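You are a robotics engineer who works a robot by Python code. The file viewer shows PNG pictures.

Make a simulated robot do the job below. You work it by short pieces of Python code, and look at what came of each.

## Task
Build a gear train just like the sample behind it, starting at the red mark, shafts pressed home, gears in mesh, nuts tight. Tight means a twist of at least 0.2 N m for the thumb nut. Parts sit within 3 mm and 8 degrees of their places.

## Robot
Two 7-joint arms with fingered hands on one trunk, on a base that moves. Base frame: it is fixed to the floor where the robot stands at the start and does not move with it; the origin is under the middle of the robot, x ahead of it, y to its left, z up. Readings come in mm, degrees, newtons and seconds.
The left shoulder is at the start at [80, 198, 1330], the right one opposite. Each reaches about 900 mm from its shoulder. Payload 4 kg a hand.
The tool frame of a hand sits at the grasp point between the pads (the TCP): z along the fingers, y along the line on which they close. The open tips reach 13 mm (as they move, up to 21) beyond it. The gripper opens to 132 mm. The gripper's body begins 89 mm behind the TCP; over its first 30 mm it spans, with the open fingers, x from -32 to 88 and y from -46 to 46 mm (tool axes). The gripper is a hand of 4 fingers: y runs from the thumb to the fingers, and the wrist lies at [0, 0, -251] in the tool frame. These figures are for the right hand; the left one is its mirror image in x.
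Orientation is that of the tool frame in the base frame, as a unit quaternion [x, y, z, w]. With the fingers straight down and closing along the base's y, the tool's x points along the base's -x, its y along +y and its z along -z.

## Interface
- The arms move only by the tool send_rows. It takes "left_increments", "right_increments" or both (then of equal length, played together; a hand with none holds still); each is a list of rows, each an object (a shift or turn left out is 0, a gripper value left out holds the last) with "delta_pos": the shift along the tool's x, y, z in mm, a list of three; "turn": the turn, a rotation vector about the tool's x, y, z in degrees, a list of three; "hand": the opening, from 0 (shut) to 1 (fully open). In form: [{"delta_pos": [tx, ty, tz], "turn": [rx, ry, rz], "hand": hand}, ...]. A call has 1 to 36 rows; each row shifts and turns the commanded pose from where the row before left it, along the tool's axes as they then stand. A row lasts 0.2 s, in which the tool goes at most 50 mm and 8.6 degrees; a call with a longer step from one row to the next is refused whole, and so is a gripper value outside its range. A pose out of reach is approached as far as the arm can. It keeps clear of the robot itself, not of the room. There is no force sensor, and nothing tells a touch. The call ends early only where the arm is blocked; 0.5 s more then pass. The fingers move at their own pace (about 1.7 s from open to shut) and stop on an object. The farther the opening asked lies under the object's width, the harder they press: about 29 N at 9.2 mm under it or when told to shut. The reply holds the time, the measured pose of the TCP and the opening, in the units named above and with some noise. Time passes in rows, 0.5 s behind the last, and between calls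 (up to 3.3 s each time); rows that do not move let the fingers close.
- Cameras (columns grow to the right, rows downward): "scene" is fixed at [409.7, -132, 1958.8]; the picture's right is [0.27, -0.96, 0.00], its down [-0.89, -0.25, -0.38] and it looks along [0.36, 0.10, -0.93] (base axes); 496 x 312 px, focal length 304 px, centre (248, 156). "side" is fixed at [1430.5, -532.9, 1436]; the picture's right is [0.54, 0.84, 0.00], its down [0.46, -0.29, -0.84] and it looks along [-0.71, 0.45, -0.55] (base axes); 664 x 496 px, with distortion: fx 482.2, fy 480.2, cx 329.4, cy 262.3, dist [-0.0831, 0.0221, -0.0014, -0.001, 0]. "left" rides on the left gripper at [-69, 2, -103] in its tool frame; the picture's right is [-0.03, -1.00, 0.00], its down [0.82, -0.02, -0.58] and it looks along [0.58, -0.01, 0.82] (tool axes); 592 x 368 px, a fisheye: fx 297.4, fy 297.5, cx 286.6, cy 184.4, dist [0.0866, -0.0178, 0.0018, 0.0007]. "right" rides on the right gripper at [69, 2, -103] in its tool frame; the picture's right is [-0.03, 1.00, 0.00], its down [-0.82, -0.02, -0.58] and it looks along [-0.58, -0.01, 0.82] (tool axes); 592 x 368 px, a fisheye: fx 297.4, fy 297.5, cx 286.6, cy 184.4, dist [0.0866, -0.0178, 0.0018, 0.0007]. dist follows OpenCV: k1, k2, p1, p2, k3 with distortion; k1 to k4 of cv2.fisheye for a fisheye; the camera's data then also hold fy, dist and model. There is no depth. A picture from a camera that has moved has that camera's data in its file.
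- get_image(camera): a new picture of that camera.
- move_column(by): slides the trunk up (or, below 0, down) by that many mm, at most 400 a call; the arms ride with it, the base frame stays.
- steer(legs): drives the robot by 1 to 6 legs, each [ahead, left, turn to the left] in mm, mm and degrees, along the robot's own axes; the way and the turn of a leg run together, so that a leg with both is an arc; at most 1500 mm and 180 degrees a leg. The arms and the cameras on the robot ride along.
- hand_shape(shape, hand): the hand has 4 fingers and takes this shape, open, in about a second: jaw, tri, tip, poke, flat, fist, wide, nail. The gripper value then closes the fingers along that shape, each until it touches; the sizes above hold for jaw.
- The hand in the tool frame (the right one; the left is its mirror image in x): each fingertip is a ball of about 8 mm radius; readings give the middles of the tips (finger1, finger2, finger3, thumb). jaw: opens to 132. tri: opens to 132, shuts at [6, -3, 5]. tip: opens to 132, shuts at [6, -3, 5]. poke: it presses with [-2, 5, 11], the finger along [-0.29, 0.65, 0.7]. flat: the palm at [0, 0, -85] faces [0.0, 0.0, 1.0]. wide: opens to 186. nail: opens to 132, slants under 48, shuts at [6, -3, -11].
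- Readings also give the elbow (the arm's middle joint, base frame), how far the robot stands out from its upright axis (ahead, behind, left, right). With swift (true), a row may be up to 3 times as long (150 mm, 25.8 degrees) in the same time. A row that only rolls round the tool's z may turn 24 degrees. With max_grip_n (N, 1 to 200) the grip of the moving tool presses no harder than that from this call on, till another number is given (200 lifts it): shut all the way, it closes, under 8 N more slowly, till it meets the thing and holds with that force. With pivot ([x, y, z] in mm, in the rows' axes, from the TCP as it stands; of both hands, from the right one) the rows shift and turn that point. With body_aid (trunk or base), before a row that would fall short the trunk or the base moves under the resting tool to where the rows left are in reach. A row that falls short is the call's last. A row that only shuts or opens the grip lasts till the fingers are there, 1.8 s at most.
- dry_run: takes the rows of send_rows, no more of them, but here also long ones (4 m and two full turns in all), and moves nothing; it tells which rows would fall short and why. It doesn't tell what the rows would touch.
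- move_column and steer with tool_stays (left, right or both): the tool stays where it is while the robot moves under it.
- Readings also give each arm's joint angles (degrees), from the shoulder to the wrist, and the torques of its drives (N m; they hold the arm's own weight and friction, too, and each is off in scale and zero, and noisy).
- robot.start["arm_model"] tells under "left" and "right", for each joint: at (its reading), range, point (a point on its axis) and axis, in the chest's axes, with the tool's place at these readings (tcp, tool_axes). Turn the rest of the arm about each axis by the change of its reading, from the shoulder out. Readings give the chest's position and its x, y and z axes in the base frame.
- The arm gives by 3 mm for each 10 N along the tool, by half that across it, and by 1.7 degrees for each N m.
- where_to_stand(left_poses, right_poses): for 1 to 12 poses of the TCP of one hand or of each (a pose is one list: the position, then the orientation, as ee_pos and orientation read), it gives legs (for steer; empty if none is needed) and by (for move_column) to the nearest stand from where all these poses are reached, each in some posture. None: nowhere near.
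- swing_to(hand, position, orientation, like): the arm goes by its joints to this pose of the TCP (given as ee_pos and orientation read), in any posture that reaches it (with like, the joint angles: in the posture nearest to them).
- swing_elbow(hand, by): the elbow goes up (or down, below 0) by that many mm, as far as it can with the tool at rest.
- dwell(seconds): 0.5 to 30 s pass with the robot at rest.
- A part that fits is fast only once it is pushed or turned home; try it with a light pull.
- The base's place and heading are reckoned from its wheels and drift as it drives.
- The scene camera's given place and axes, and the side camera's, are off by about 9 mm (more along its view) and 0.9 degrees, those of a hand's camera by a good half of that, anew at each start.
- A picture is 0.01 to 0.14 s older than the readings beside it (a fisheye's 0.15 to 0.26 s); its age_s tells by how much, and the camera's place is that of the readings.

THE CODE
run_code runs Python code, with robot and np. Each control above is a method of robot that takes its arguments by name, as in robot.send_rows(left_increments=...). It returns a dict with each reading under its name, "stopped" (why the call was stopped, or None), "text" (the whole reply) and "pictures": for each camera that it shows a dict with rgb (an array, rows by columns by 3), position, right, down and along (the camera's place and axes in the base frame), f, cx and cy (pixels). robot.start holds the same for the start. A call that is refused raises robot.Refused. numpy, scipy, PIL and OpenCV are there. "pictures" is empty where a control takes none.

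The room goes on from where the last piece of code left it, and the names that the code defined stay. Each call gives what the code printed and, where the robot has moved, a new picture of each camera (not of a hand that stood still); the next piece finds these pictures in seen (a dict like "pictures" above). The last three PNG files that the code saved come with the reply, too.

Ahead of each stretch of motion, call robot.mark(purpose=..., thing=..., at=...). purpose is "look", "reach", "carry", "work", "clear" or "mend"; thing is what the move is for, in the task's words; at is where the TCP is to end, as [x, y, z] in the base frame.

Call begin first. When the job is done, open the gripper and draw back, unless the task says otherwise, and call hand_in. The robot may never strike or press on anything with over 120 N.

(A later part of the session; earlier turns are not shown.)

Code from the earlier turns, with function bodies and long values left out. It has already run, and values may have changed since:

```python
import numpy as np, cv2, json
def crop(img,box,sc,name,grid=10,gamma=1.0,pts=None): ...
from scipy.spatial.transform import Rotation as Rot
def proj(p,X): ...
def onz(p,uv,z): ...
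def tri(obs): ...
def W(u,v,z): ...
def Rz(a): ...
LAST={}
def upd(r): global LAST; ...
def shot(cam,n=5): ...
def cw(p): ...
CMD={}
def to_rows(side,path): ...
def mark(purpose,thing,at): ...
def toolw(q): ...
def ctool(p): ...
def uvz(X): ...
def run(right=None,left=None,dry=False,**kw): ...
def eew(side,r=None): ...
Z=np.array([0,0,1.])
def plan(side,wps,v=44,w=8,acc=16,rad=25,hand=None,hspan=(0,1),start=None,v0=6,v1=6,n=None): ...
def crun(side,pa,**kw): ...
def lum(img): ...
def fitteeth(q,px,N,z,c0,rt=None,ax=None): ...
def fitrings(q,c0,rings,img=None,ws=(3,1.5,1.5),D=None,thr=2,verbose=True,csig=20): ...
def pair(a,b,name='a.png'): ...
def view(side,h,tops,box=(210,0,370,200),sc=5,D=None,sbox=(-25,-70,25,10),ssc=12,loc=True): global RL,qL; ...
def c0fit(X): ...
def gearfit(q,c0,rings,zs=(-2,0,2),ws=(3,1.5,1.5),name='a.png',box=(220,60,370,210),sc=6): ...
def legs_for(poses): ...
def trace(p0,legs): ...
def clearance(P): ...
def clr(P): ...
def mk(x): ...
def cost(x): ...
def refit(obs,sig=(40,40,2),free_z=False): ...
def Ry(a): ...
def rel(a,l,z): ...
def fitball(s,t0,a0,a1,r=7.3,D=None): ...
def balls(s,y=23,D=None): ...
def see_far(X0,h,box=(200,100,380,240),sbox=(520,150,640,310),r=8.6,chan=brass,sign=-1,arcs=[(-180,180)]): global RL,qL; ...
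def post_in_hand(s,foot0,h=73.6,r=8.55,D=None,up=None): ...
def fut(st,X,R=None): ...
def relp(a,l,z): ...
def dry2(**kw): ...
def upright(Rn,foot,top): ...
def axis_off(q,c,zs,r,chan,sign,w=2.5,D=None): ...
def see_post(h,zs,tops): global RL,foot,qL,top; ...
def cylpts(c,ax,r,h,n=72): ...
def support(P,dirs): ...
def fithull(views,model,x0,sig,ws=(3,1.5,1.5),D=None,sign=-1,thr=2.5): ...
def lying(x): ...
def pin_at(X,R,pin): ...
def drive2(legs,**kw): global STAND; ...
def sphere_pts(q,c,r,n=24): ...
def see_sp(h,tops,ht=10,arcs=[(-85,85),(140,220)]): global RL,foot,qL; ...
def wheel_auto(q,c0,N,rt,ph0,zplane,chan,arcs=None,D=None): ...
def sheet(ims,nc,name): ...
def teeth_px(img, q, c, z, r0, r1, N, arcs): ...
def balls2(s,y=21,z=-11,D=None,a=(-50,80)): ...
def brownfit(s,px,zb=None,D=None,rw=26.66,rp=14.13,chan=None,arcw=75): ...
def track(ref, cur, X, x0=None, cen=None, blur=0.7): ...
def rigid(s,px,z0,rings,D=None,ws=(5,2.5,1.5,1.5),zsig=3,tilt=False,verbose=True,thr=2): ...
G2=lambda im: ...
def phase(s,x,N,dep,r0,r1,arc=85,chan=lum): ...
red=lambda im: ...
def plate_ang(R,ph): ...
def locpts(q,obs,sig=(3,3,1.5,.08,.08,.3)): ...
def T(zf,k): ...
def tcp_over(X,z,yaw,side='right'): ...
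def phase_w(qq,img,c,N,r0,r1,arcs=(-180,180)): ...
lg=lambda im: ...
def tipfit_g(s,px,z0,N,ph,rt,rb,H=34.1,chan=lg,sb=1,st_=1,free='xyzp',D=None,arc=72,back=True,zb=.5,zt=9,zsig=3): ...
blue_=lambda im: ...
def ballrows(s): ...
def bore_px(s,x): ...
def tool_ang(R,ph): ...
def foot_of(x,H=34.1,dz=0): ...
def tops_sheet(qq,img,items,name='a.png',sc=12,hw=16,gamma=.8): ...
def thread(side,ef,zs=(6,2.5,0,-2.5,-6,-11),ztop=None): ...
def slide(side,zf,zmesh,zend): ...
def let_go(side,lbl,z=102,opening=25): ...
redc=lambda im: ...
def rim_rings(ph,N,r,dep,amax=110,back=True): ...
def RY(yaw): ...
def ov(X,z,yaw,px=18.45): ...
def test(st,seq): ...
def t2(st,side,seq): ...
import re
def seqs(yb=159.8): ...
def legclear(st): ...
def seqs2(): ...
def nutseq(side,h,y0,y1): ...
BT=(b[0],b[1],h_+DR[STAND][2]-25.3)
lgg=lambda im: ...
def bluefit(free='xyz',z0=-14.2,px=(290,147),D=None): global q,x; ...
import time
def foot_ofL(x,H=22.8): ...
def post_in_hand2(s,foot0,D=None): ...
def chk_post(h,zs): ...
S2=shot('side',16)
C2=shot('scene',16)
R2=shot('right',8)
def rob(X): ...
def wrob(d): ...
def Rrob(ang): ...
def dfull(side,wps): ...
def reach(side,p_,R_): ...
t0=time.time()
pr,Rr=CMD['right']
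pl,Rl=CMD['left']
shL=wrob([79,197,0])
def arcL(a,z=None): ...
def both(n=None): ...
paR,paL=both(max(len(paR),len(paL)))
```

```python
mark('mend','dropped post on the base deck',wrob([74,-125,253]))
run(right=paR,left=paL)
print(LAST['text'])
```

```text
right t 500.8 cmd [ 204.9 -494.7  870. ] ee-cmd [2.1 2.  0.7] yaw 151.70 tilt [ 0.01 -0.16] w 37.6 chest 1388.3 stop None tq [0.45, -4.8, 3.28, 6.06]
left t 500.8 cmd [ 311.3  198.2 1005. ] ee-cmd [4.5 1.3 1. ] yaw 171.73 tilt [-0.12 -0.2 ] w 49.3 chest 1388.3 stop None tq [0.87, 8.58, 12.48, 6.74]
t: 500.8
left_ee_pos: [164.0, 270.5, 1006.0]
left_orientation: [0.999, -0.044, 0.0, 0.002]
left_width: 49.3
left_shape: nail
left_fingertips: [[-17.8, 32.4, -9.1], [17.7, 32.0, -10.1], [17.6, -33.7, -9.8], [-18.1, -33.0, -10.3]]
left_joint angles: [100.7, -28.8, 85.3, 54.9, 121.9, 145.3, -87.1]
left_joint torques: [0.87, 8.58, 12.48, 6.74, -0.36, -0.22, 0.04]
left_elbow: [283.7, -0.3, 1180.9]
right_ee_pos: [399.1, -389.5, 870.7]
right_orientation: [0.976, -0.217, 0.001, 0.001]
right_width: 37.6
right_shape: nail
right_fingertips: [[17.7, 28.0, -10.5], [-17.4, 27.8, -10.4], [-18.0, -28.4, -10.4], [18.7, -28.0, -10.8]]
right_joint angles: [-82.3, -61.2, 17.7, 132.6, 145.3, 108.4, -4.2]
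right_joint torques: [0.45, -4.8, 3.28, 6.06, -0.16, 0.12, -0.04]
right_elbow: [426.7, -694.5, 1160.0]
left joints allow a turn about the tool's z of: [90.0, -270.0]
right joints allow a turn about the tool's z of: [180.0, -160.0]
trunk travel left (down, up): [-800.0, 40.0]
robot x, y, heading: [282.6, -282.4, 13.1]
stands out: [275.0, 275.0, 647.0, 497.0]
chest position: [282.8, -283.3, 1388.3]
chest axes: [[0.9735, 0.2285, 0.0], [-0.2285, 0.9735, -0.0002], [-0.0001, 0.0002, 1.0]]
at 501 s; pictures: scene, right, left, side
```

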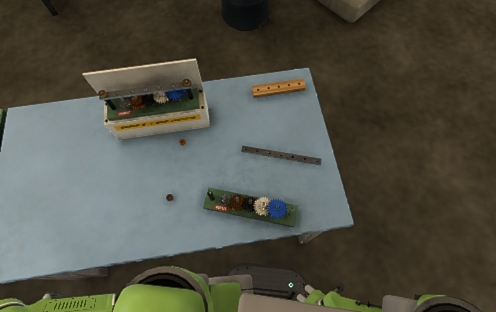

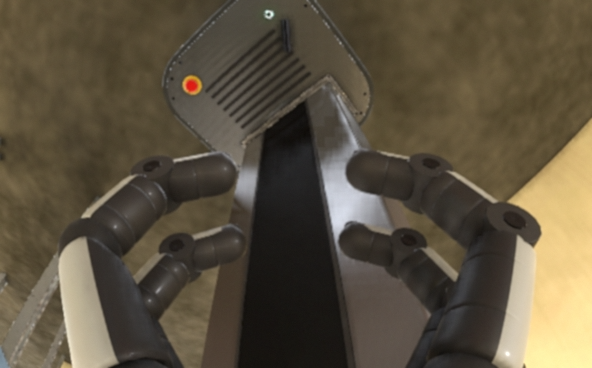

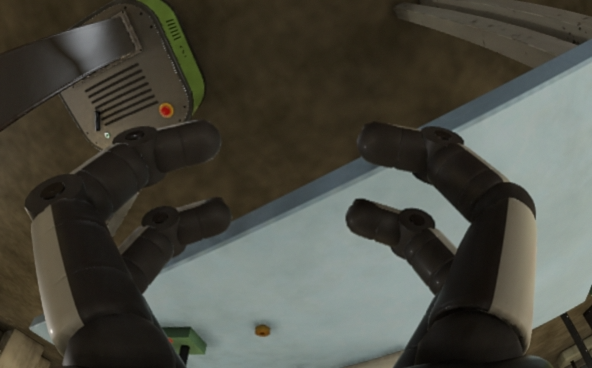

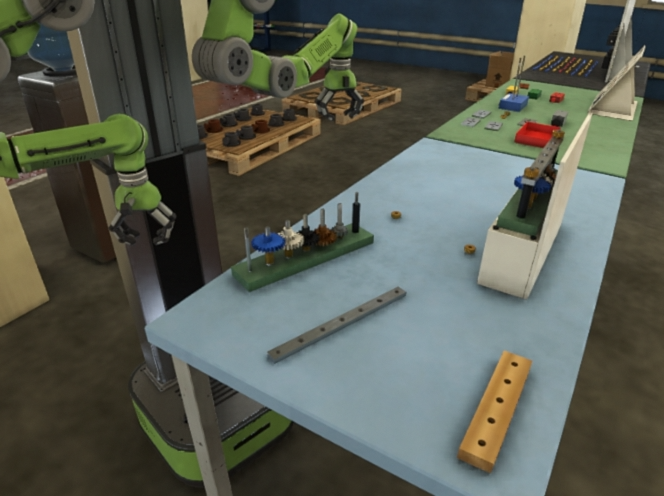

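```python
R3=shot('right',10); L3=shot('left',10)
pair(crop(R3['f32'],(255,0,315,70),12,None,grid=5,gamma=.6),crop(L3['f32'],(75,95,130,150),14,None,grid=5,gamma=.5))
for px in((515,195),(590,120)): print('pillar foot',rob(np.ravel(onz(cw(R3),np.array([px],float),0))))
```

```text
pillar foot [-1133.90669819  -570.17441272     0.        ]
pillar foot [-1000.52468196 -1081.81967667     0.        ]
at 501 s; pictures: a.png
```

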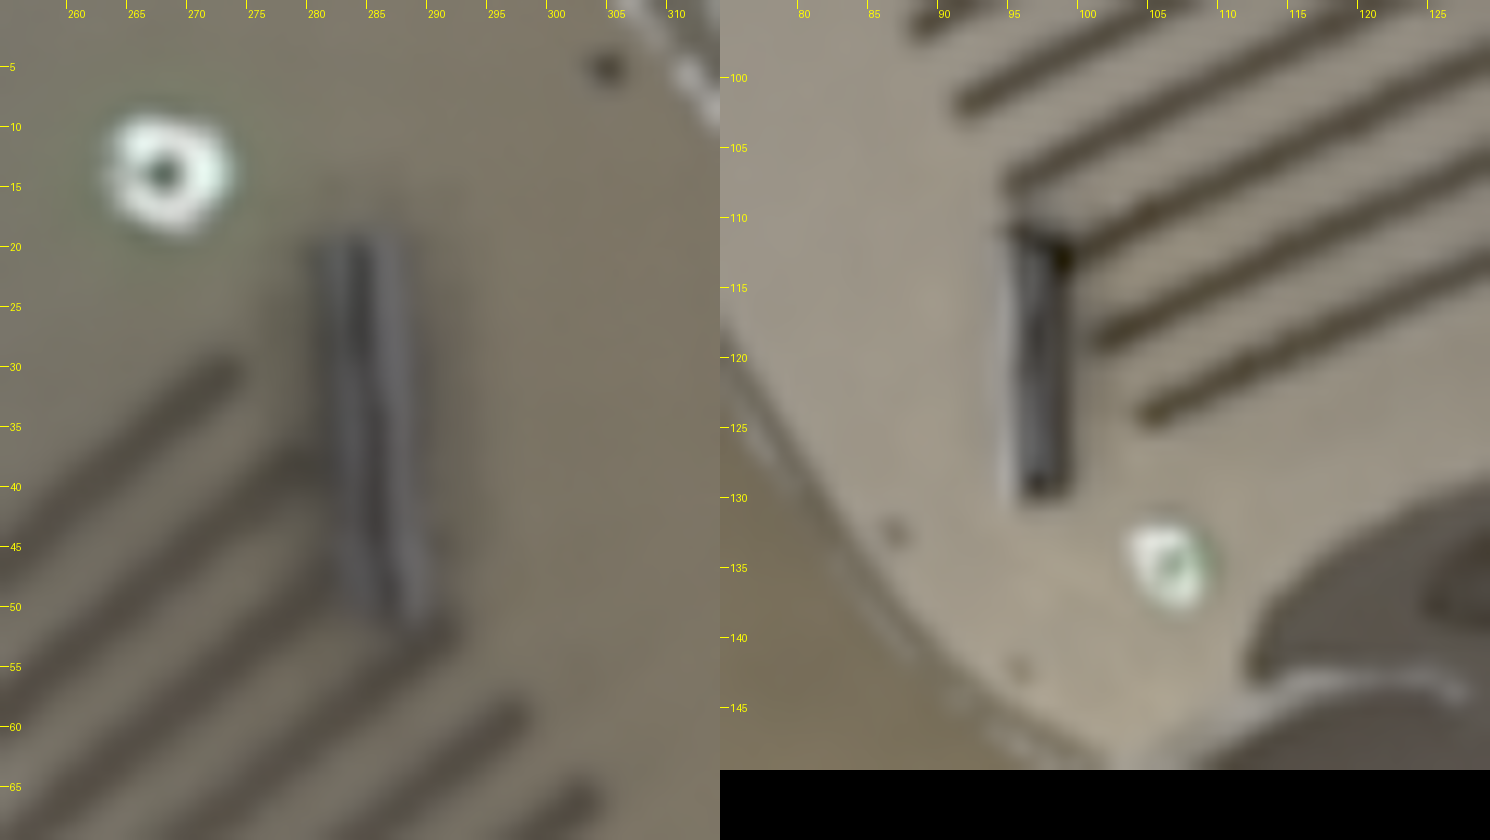

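```python
for a,b in(((284.7,19.5),(97.3,130)),((286.8,52),(97,110.8)),((268.2,14),(106.7,134.7))):
    Xx,res=tri([(cw(R3),a),(cw(L3),b)]); print(rob(Xx).round(1),res)
def column(by,**kw):
    z0=LAST['chest position'][2]; r=upd(robot.move_column(by=by,**kw)); dz=r['chest position'][2]-z0
    for sd in CMD: CMD[sd]=(CMD[sd][0]+dz*Z,CMD[sd][1])
    print('t',r['t'],'dz',round(dz,1),'stop',r['stopped'],{sd:(rob(CMD[sd][0]).round(1),(eew(sd)[0]-CMD[sd][0]).round(1)) for sd in CMD})
    if r['stopped']: print(r['text'])
    return r
r=column(-400)
if not r['stopped']: r=column(-70)
R4=shot('right',10)
crop(R4['f32'],(220,0,360,150),7,'a.png',grid=10,gamma=.6)
```

```text
[ 116.6 -149.   258. ] [array([-0.8, -0.5]), array([-0.4, -0.4])]
[  56.2 -105.2  259.4] [array([-0.8, -0.5]), array([-0.5, -0.4])]
[ 148.4 -128.8  251.7] [array([-0.3, -0.2]), array([-0.1, -0.2])]
t 506.1 dz -396.2 stop None {'left': (array([  6.2, 563.2, 608.8]), array([ 2. ,  2.3, -2.2])), 'right': (array([  88. , -133. ,  473.8]), array([ 2.1,  0.9, -4. ]))}
t 507.5 dz -71.6 stop None {'left': (array([  6.2, 563.2, 537.2]), array([ 2.5,  1.9, -1.3])), 'right': (array([  88. , -133. ,  402.2]), array([ 1.8,  1.5, -2.1]))}
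at 508 s; pictures: scene, right, left, side, a.png
```

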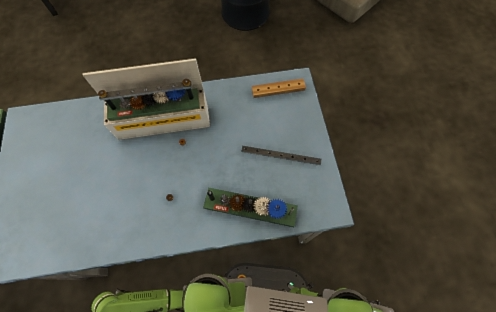

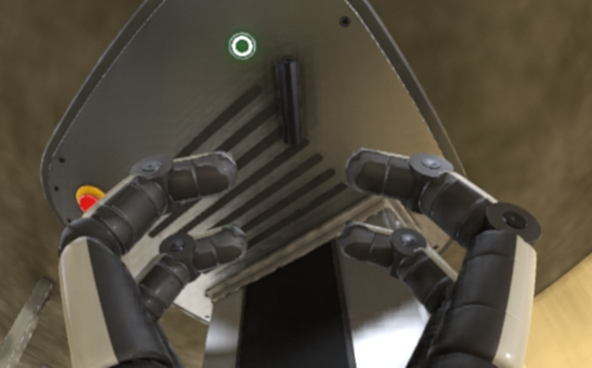

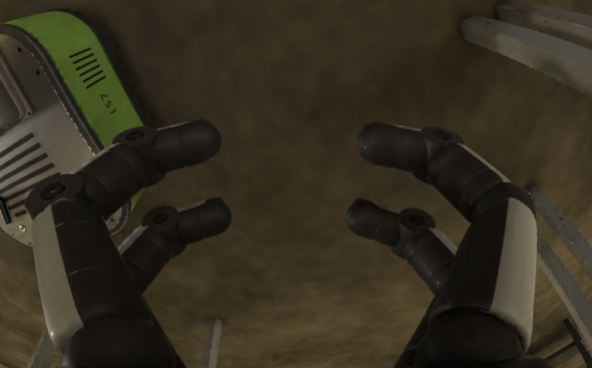

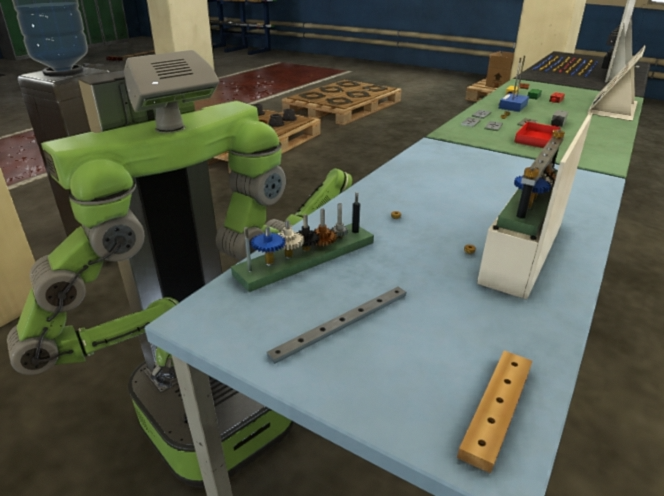

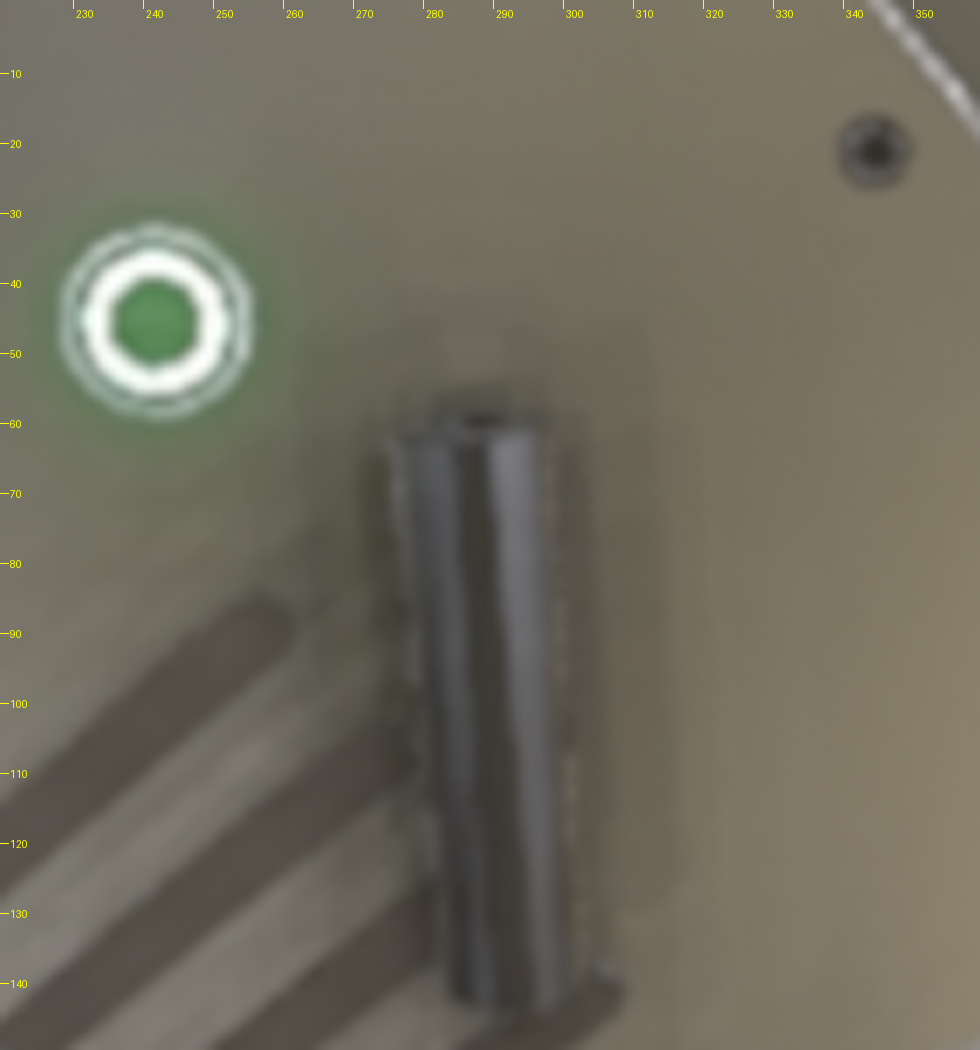

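```python
q4=cw(R4); p,R=toolw(q4)
print('button',rob(tri([(q4,(241.7,45.6)),(cw(L3),(106.7,134.7)),(cw(R3),(268.2,14))])[0]))
def lying(qq,c,ax,h=73.6,r=8.55):
    e1=np.cross(Z,ax); a=np.radians(np.arange(0,360,20.)); ring=r*(np.outer(np.cos(a),e1)+np.outer(np.sin(a),Z))
    d=c-qq['position']; n=np.cross(d,ax); n/=np.linalg.norm(n); ss=np.linspace(-h/2,h/2,12)[:,None]
    return np.r_[c+ax*h/2+ring,c-ax*h/2+ring,c+ss*ax+r*n,c+ss*ax-r*n]
A_=np.ravel(onz(q4,np.array([[287.2,60.3]]),258.5)); B_=np.ravel(onz(q4,np.array([[291.7,140.7]]),258.5))
cP=(A_+B_)/2; axP=(A_-B_)/np.linalg.norm(A_-B_); print(rob(A_),rob(B_),np.linalg.norm(A_-B_),'in tool',R.T@(cP-p),np.degrees(np.arctan2(*(R.T@axP)[1::-1])))
crop(R4['f32'],(260,45,320,155),9,'a.png',grid=10,gamma=.6,pts=proj(q4,lying(q4,cP,axP)))
pc,Rc=CMD['right']; off=eew('right')[0]-pc
for z in(256,254,253,252,251,250): print(z,dry2(right=[(np.r_[cP[:2],z],Rc)])[:170])
```

```text
button [ 146.94173797 -128.7170229   252.29059059]
[ 111.54788984 -150.04999565  258.5       ] [  52.65037765 -106.81752412  258.5       ] 73.06136828972261 in tool [ -8.79114588   1.04655662 143.60054353] -1.9647558441645536
256 every row is in reach
254 every row is in reach
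253 right hand would fall short: row 1 (row 1: the arm would meet the robot's body; short by 3.0 mm and 0.0 degrees; no clear posture reaches the last pose from here; it does
252 right hand would fall short: row 1 (row 1: the arm would meet the robot's body; short by 4.0 mm and 0.0 degrees; no clear posture reaches the last pose from here; it does
251 right hand would fall short: row 1 (row 1: the arm would meet the robot's body; short by 5.0 mm and 0.0 degrees; no clear posture reaches the last pose from here; it does
250 right hand would fall short: row 1 (row 1: the arm would meet the robot's body; short by 6.0 mm and 0.0 degrees; no clear posture reaches the last pose from here; it does
at 508 s; pictures: scene, side, a.png
```

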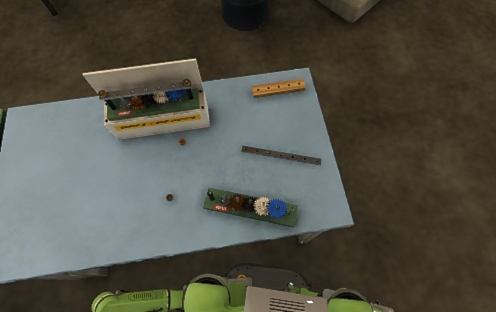

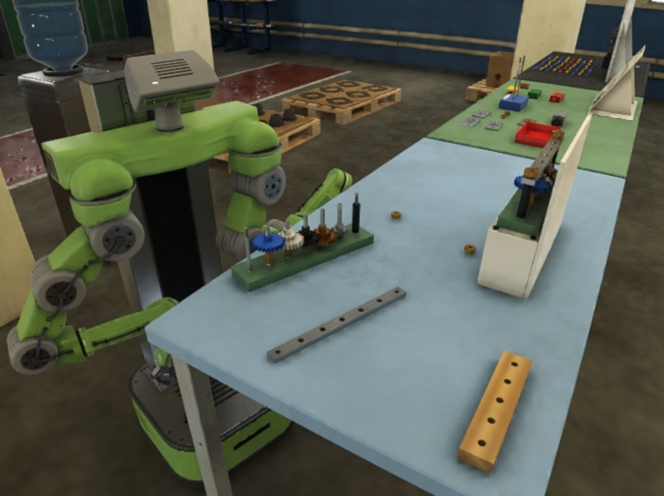

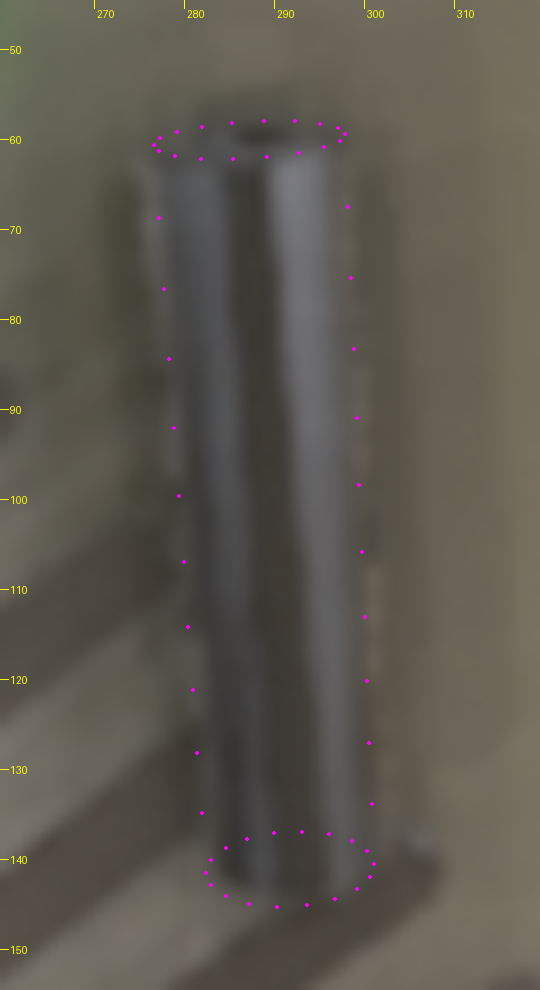

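```python
pc,Rc=CMD['right']; e=R.T@(cP-p)
Rn=Rc@Rot.from_euler('z',-1.96,degrees=True).as_matrix()
tg=pc+Rc@np.array([e[0]+9,e[1]+.3,0]); tg[2]=276
crun('right',plan('right',[(tg,Rn)],v=30,acc=8,v1=4,hand=32/132,hspan=(.1,.9)))
R5=shot('right',10); q5=cw(R5); p,R=toolw(q5); print(R.T@(cP-p),LAST['right_fingertips'],LAST['right_joint angles'])
crop(R5['f32'],(230,80,350,260),6,'a.png',grid=10,gamma=.6,pts=proj(q5,lying(q5,cP,axP)))
```

```text
right t 509.3 cmd [ 204.  -495.7  276. ] ee-cmd [ 0.8  1.2 -2.6] yaw 153.59 tilt [-0.07 -0.09] w 33.3 chest 920.5 stop None tq [0.4, -4.54, 2.59, 6.07]
[-8.02690666 -1.02038165 15.67501515] [[17.5, 24.0, -11.4], [-18.3, 24.4, -10.9], [-17.8, -24.5, -10.7], [19.4, -23.7, -11.1]] [-83.2, -45.9, 2.4, 114.3, 155.7, 84.2, 5.3]
at 509 s; pictures: scene, right, side, a.png
```

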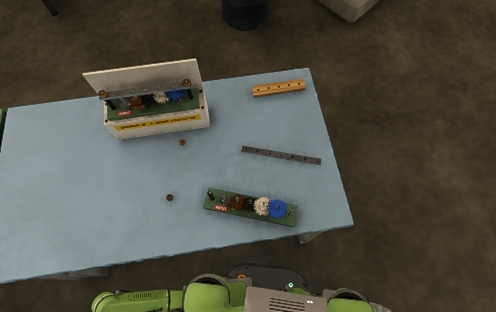

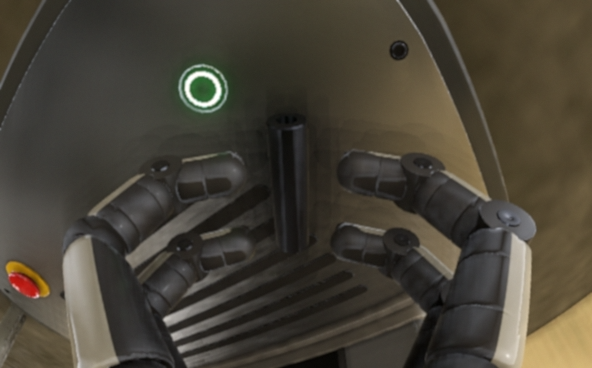

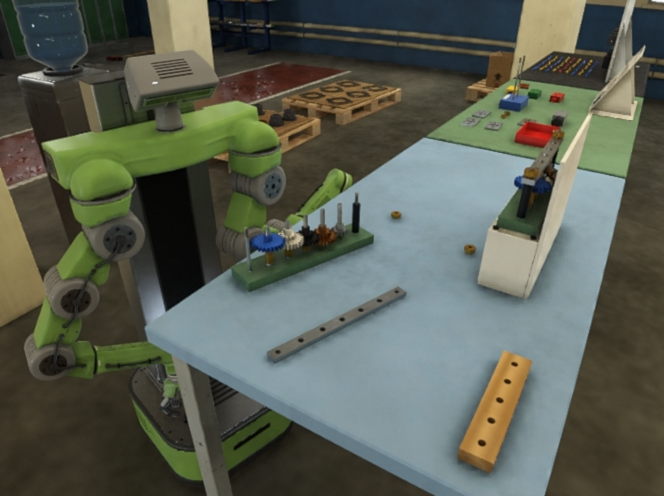

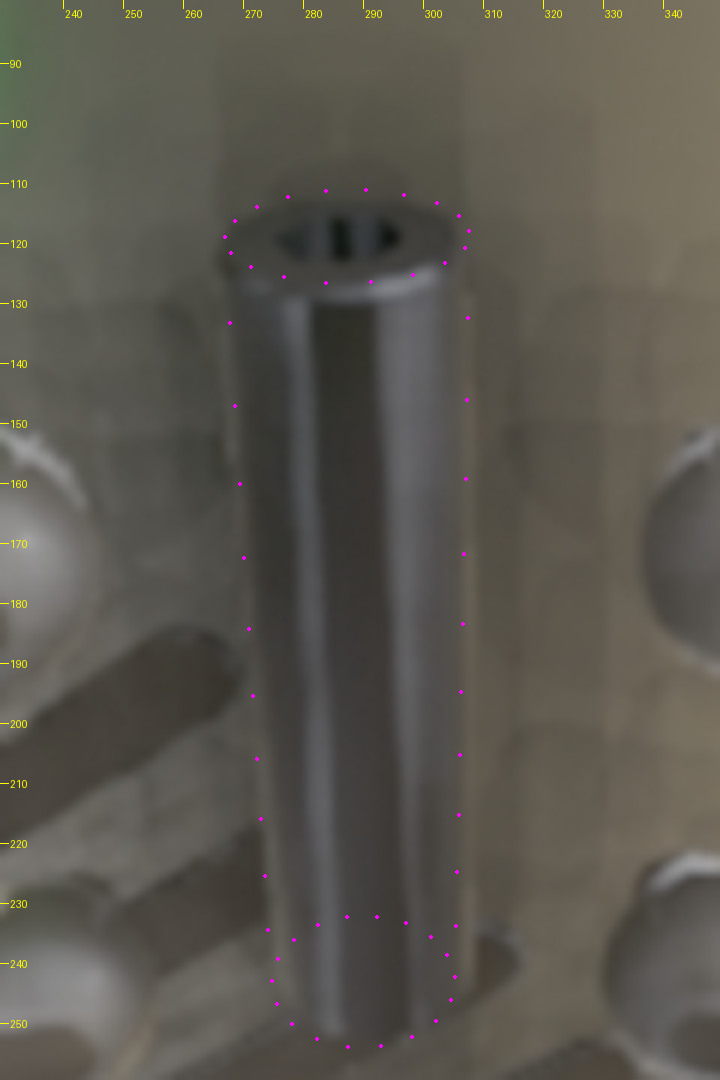

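```python
pc,Rc=CMD['right']; tg=pc+Rc@np.array([0,-.9,0])
for z in np.arange(252.5,256,.25):
    pa=plan('right',[(np.r_[tg[:2],z],Rc)],v=8,acc=4,v0=4,v1=2.5)
    if run(right=pa,dry=True).startswith('every'): break
print(z); run(right=pa)
tg,Rc=CMD['right']
run(right=[(tg,Rc,6/132)]+[(tg,Rc,None)]*3,max_grip_n=5); print(LAST['right_fingertips'],LAST['right_ee_pos'])
R5=shot('right',10); q5=cw(R5); p,R=toolw(q5); print(R.T@(cP-p))
crop(R5['f32'],(230,100,350,290),6,'a.png',grid=10,gamma=.6,pts=proj(q5,lying(q5,cP,axP)))
```

```text
252.5
right t 510.4 cmd [ 204.7 -495.1  252.5] ee-cmd [ 1.3  0.6 -0.5] yaw 153.59 tilt [-0.07 -0.09] w 33.3 chest 920.5 stop None tq [1.0, -3.72, 2.27, 5.4]
right t 511.8 cmd [ 204.7 -495.1  252.5] ee-cmd [ 1.4  0.4 -0.1] yaw 153.59 tilt [-0.07 -0.09] w 15.4 chest 920.5 stop None tq [0.41, -4.23, 2.54, 5.09]
[[18.3, 13.4, -12.3], [-17.5, 14.6, -13.1], [-18.3, -14.6, -11.9], [18.0, -15.1, -11.5]] [399.2, -391.8, 252.4]
[-8.12194409  0.46292338 -5.41742351]
at 512 s; pictures: scene, right, side, a.png
```

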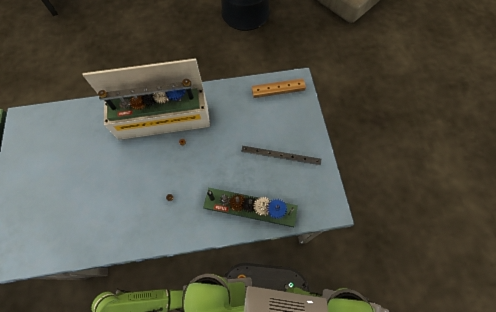

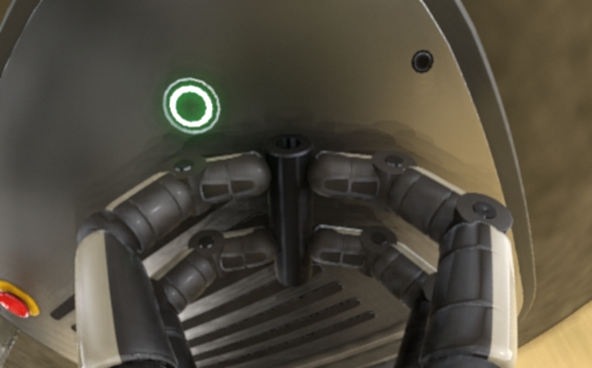

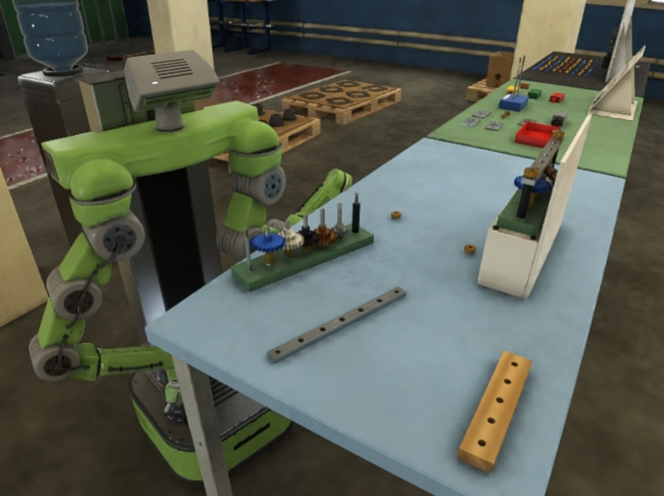

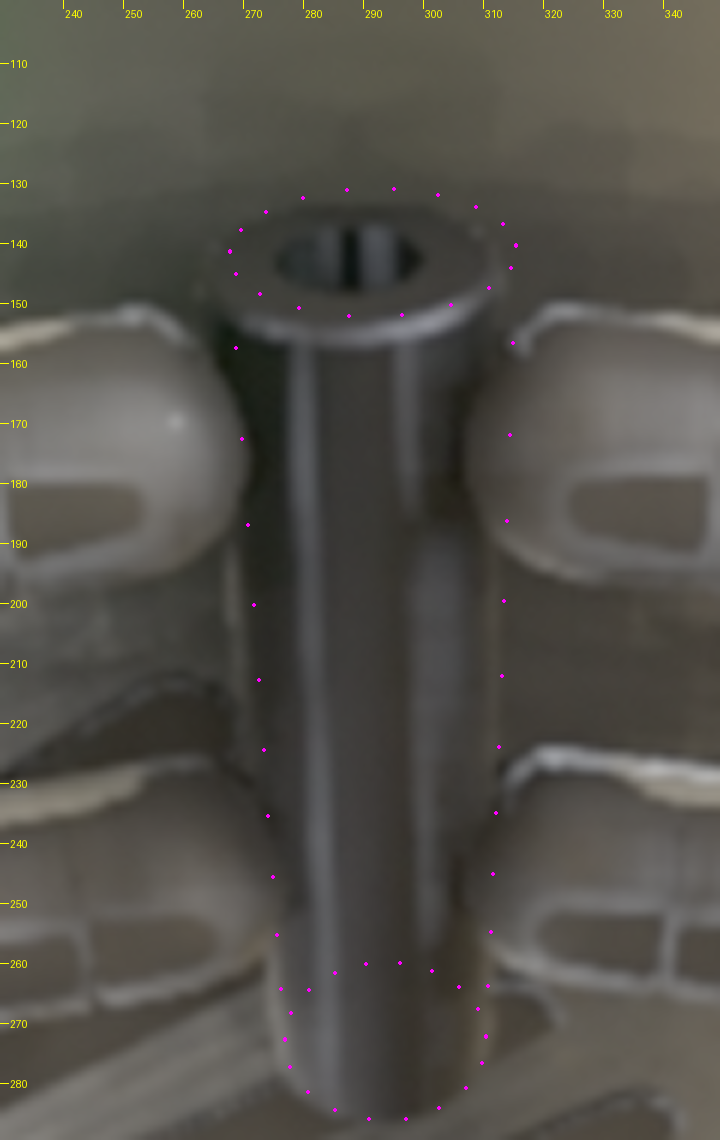

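```python
for dz in(0.,.5,1,1.5,2,3,4): print(dz,dry2(right=[(tg-dz*Z,Rc)])[:120])
print(LAST['right_joint torques'])
crop(R5['f32'],(235,125,340,205),13,'a.png',grid=10,gamma=.7)
```

```text
0.0 every row is in reach
0.5 every row is in reach
1 every row is in reach
1.5 every row is in reach
2 every row is in reach
3 every row is in reach
4 every row is in reach
[0.41, -4.23, 2.54, 5.09, -0.05, 0.04, -0.03]
at 512 s; pictures: scene, side, a.png
```

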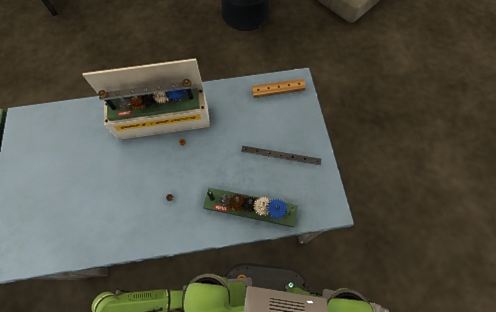

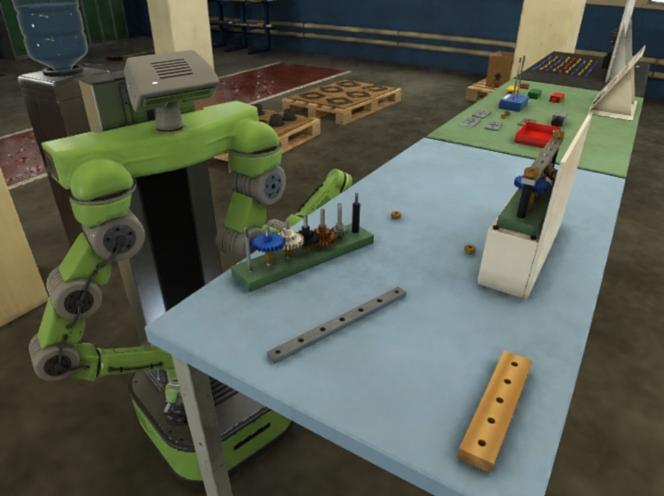

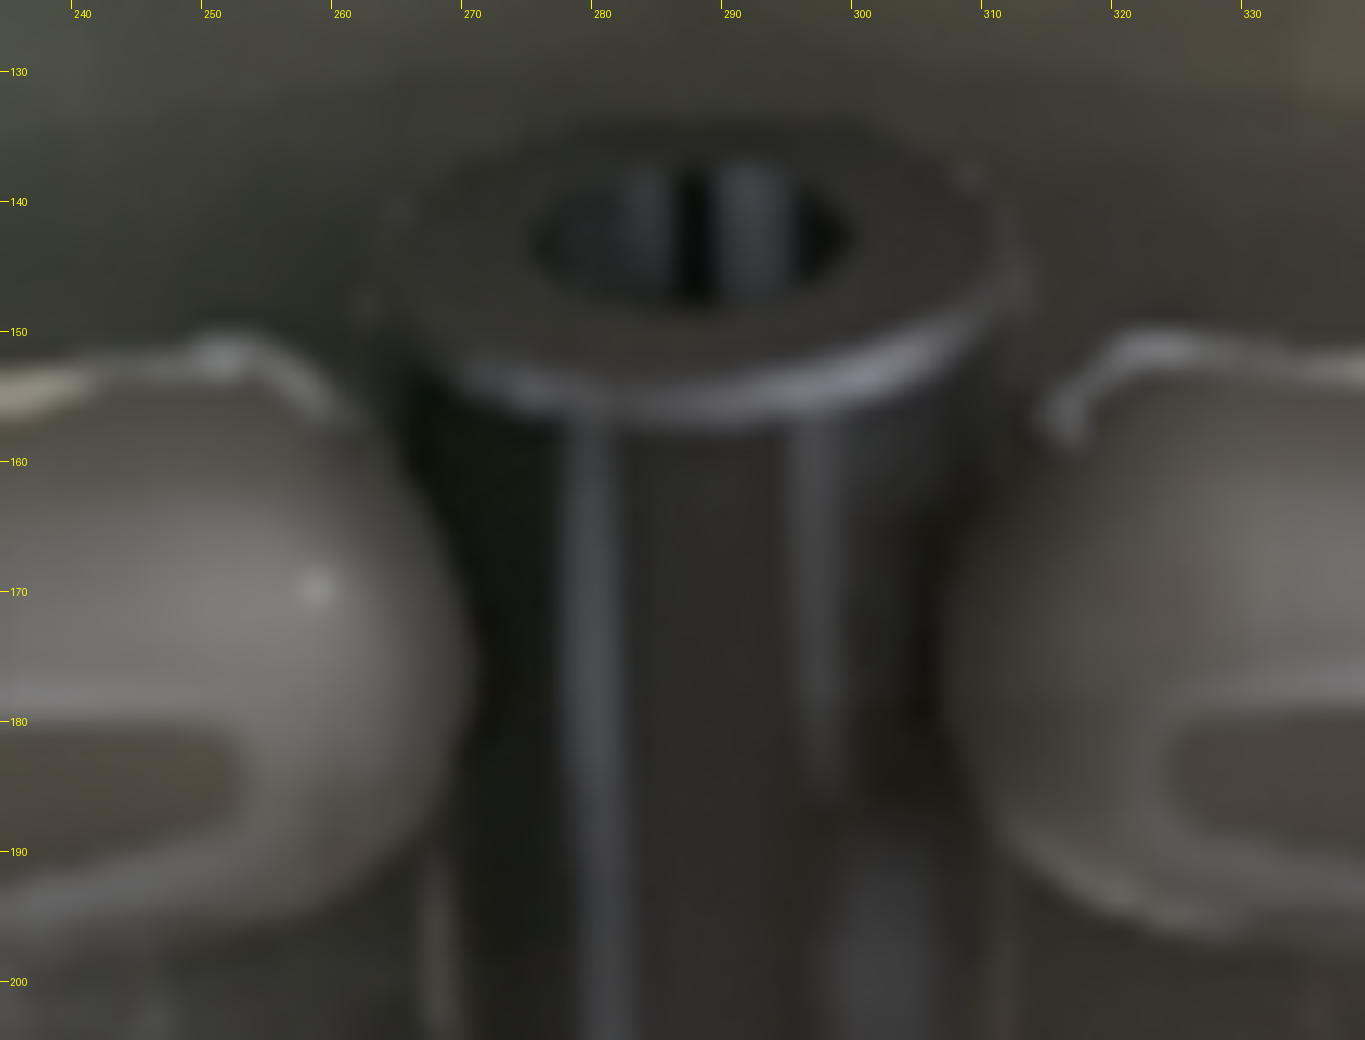

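```python
run(right=[(tg,Rc,21/132),(tg,Rc,None)]); print(LAST['right_fingertips'],LAST['right_ee_pos'])
best=0
for dz in np.arange(.5,6.1,.5):
    if dry2(right=[(tg-dz*Z,Rc)]).startswith('every'): best=dz
    else: break
print('allowed',best); dz=min(best,4)
run(right=[(tg-dz/2*Z,Rc,None),(tg-dz*Z,Rc,None)]); print(LAST['right_fingertips'],LAST['right_ee_pos'])
tg,Rc=CMD['right']
run(right=[(tg,Rc,6/132)]+[(tg,Rc,None)]*2,max_grip_n=5); print(LAST['right_fingertips'],LAST['right_ee_pos'])
R5=shot('right',10); q5=cw(R5); p,R=toolw(q5); print(R.T@(cP-p))
crop(R5['f32'],(230,100,350,300),6,'a.png',grid=10,gamma=.6,pts=proj(q5,lying(q5,cP,axP)))
```

```text
right t 513.0 cmd [ 204.7 -495.1  252.5] ee-cmd [ 1.3  0.4 -0.5] yaw 153.59 tilt [-0.07 -0.09] w 19.2 chest 920.5 stop None tq [0.63, -3.85, 2.44, 5.63]
[[18.1, 16.4, -12.1], [-18.3, 15.8, -12.2], [-17.8, -16.6, -12.0], [18.5, -18.3, -11.8]] [399.1, -391.8, 252.0]
allowed 4.0
right t 513.5 cmd [ 204.7 -495.1  248.5] ee-cmd [1.4 0.5 1.3] yaw 153.59 tilt [-0.07 -0.09] w 19.2 chest 920.5 stop None tq [0.38, -3.67, 2.37, 5.49]
[[18.1, 16.4, -12.1], [-18.3, 15.8, -12.2], [-17.8, -16.6, -12.0], [18.5, -18.3, -11.8]] [399.2, -391.7, 249.8]
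right t 514.7 cmd [ 204.7 -495.1  248.5] ee-cmd [1.5 0.4 1.2] yaw 153.59 tilt [-0.07 -0.09] w 14.4 chest 920.5 stop None tq [0.55, -3.71, 2.51, 5.79]
[[17.7, 13.5, -12.0], [-18.2, 14.2, -11.0], [-18.3, -13.6, -11.0], [18.9, -15.1, -11.1]] [399.3, -391.7, 249.7]
[-7.98364368 -0.14537768 -7.70526486]
at 515 s; pictures: scene, side, a.png
```

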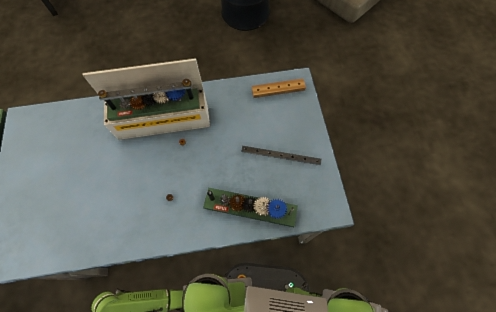

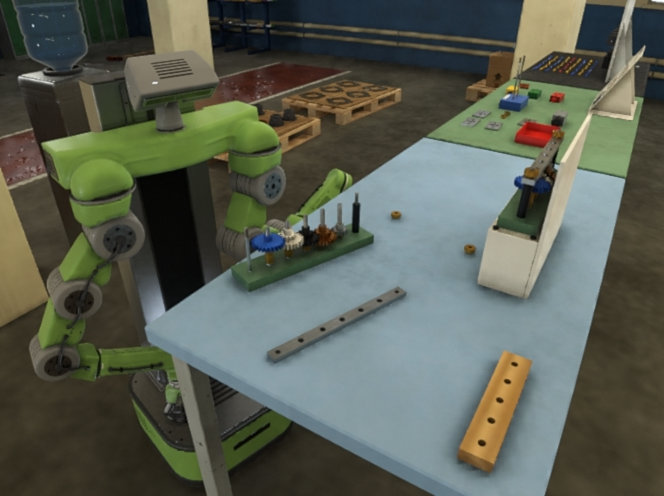

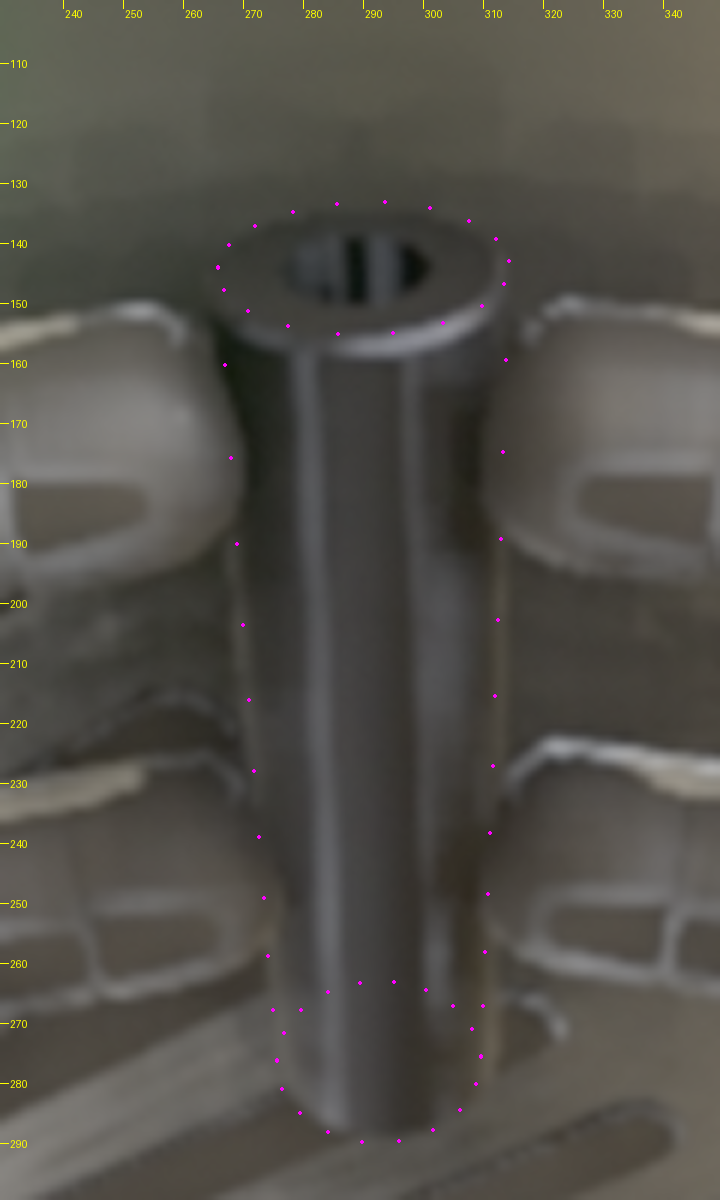

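```python
mark('mend','dropped post',tg+15*Z)
run(right=[(tg,Rc,None)]+[(tg+dz*Z,Rc,None) for dz in(1.5,4,8,12,16)],max_grip_n=9); print(LAST['right_fingertips'],LAST['right_ee_pos'])
R6=shot('right',10); 
qt=ctool(R6)
def post_tool(c,ax=np.array([1.,0,0]),h=73.6,r=8.55):
    ax=ax/np.linalg.norm(ax); e1=np.cross([0,0,1.],ax); e1/=np.linalg.norm(e1); e2=np.cross(ax,e1); a=np.radians(np.arange(0,360,20.)); ring=np.outer(np.cos(a),e1)+np.outer(np.sin(a),e2)
    d=c-qt['position']; n=np.cross(d,ax); n/=np.linalg.norm(n); ss=np.linspace(-h/2,h/2,12)[:,None]
    return np.r_[c+ax*h/2+4.3*ring,c+ax*(h/2-.8)+r*ring,c-ax*(h/2-.8)+r*ring,c+ss*ax+r*n,c+ss*ax-r*n]
cT=np.array([-8.2,-.3,-7.7])
pair(crop(R5['f32'],(240,120,340,300),6,None,grid=10,gamma=.6,pts=proj(qt,post_tool(cT))),crop(R6['f32'],(240,120,340,300),6,None,grid=10,gamma=.6,pts=proj(qt,post_tool(cT))))
```

```text
right t 516.2 cmd [ 204.7 -495.1  264.5] ee-cmd [ 2.4 -1.3  1.7] yaw 153.59 tilt [0. 0.] w 13.8 chest 920.5 stop None tq [0.77, -4.11, 2.72, 5.7]
[[18.4, 13.1, -11.6], [-18.6, 13.8, -12.1], [-18.3, -13.6, -11.0], [19.4, -15.1, -12.5]] [400.9, -392.8, 266.2]
at 516 s; pictures: scene, right, side, a.png
```

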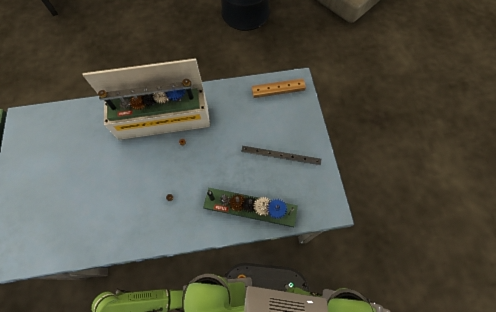

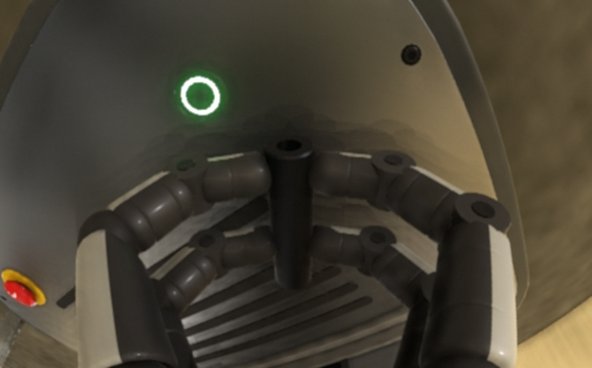

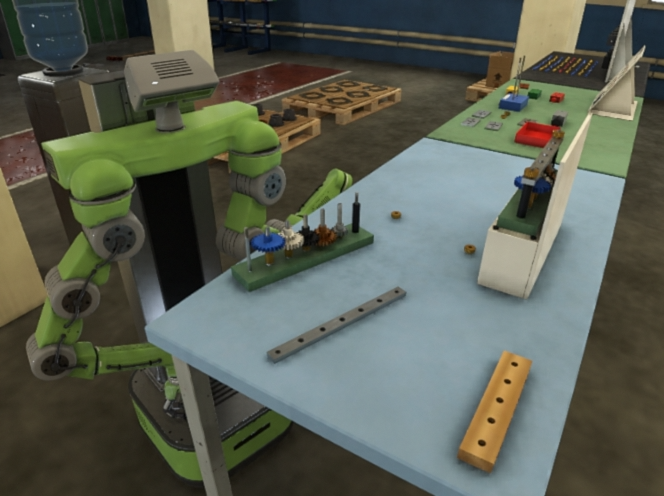

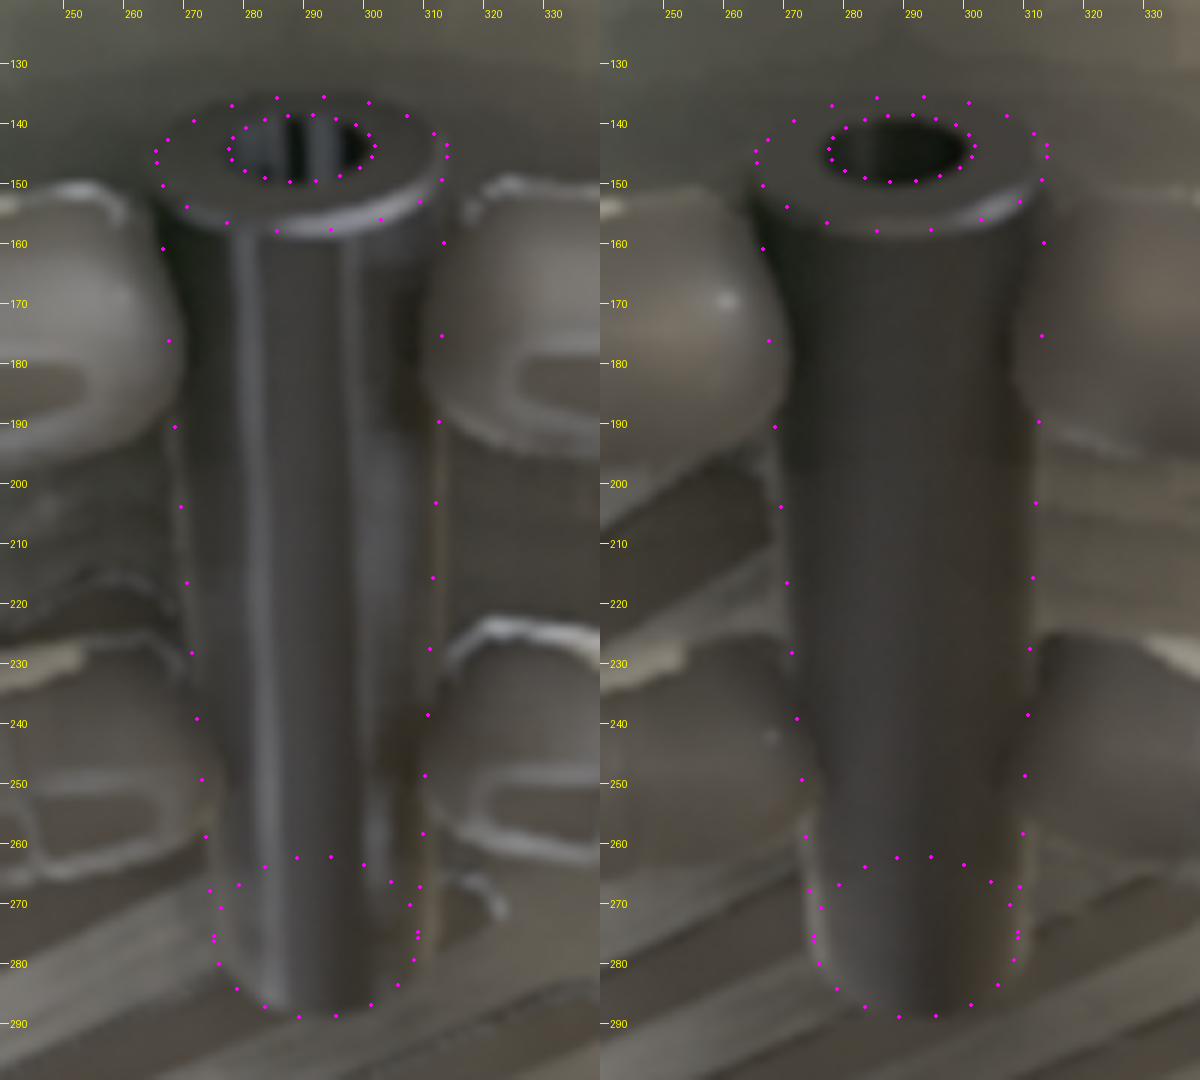

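```python
R6=shot('right',16)
upd(robot.dwell(seconds=3)); print(LAST['right_fingertips'],LAST['right_width'])
R7=shot('right',16)
import cv2
def shiftpx(a,b,box):
    x0,y0,x1,y1=box; A=lum(a['f32'])[y0:y1,x0:x1].astype(np.float32); B=lum(b['f32'])[y0:y1,x0:x1].astype(np.float32)
    Wm=np.eye(2,3,dtype=np.float32); cc,Wm=cv2.findTransformECC(A,B,Wm,cv2.MOTION_TRANSLATION,(3,100,1e-6),None,3); return Wm[:,2].round(2),round(cc,3)
print(shiftpx(R6,R7,(268,132,312,162)),shiftpx(R6,R7,(274,270,312,294)))
pair(crop(R6['f32'],(240,120,340,300),5,None,grid=10,gamma=.6),crop(R7['f32'],(240,120,340,300),5,None,grid=10,gamma=.6))
```

```text
[[18.4, 13.1, -11.6], [-18.6, 13.8, -12.1], [-18.3, -13.6, -11.0], [19.4, -15.1, -12.5]] 13.8
(array([-1.61,  0.87], dtype=float32), 0.758) (array([ 0.73, -0.95], dtype=float32), 0.943)
at 519 s; pictures: scene, side, a.png
```

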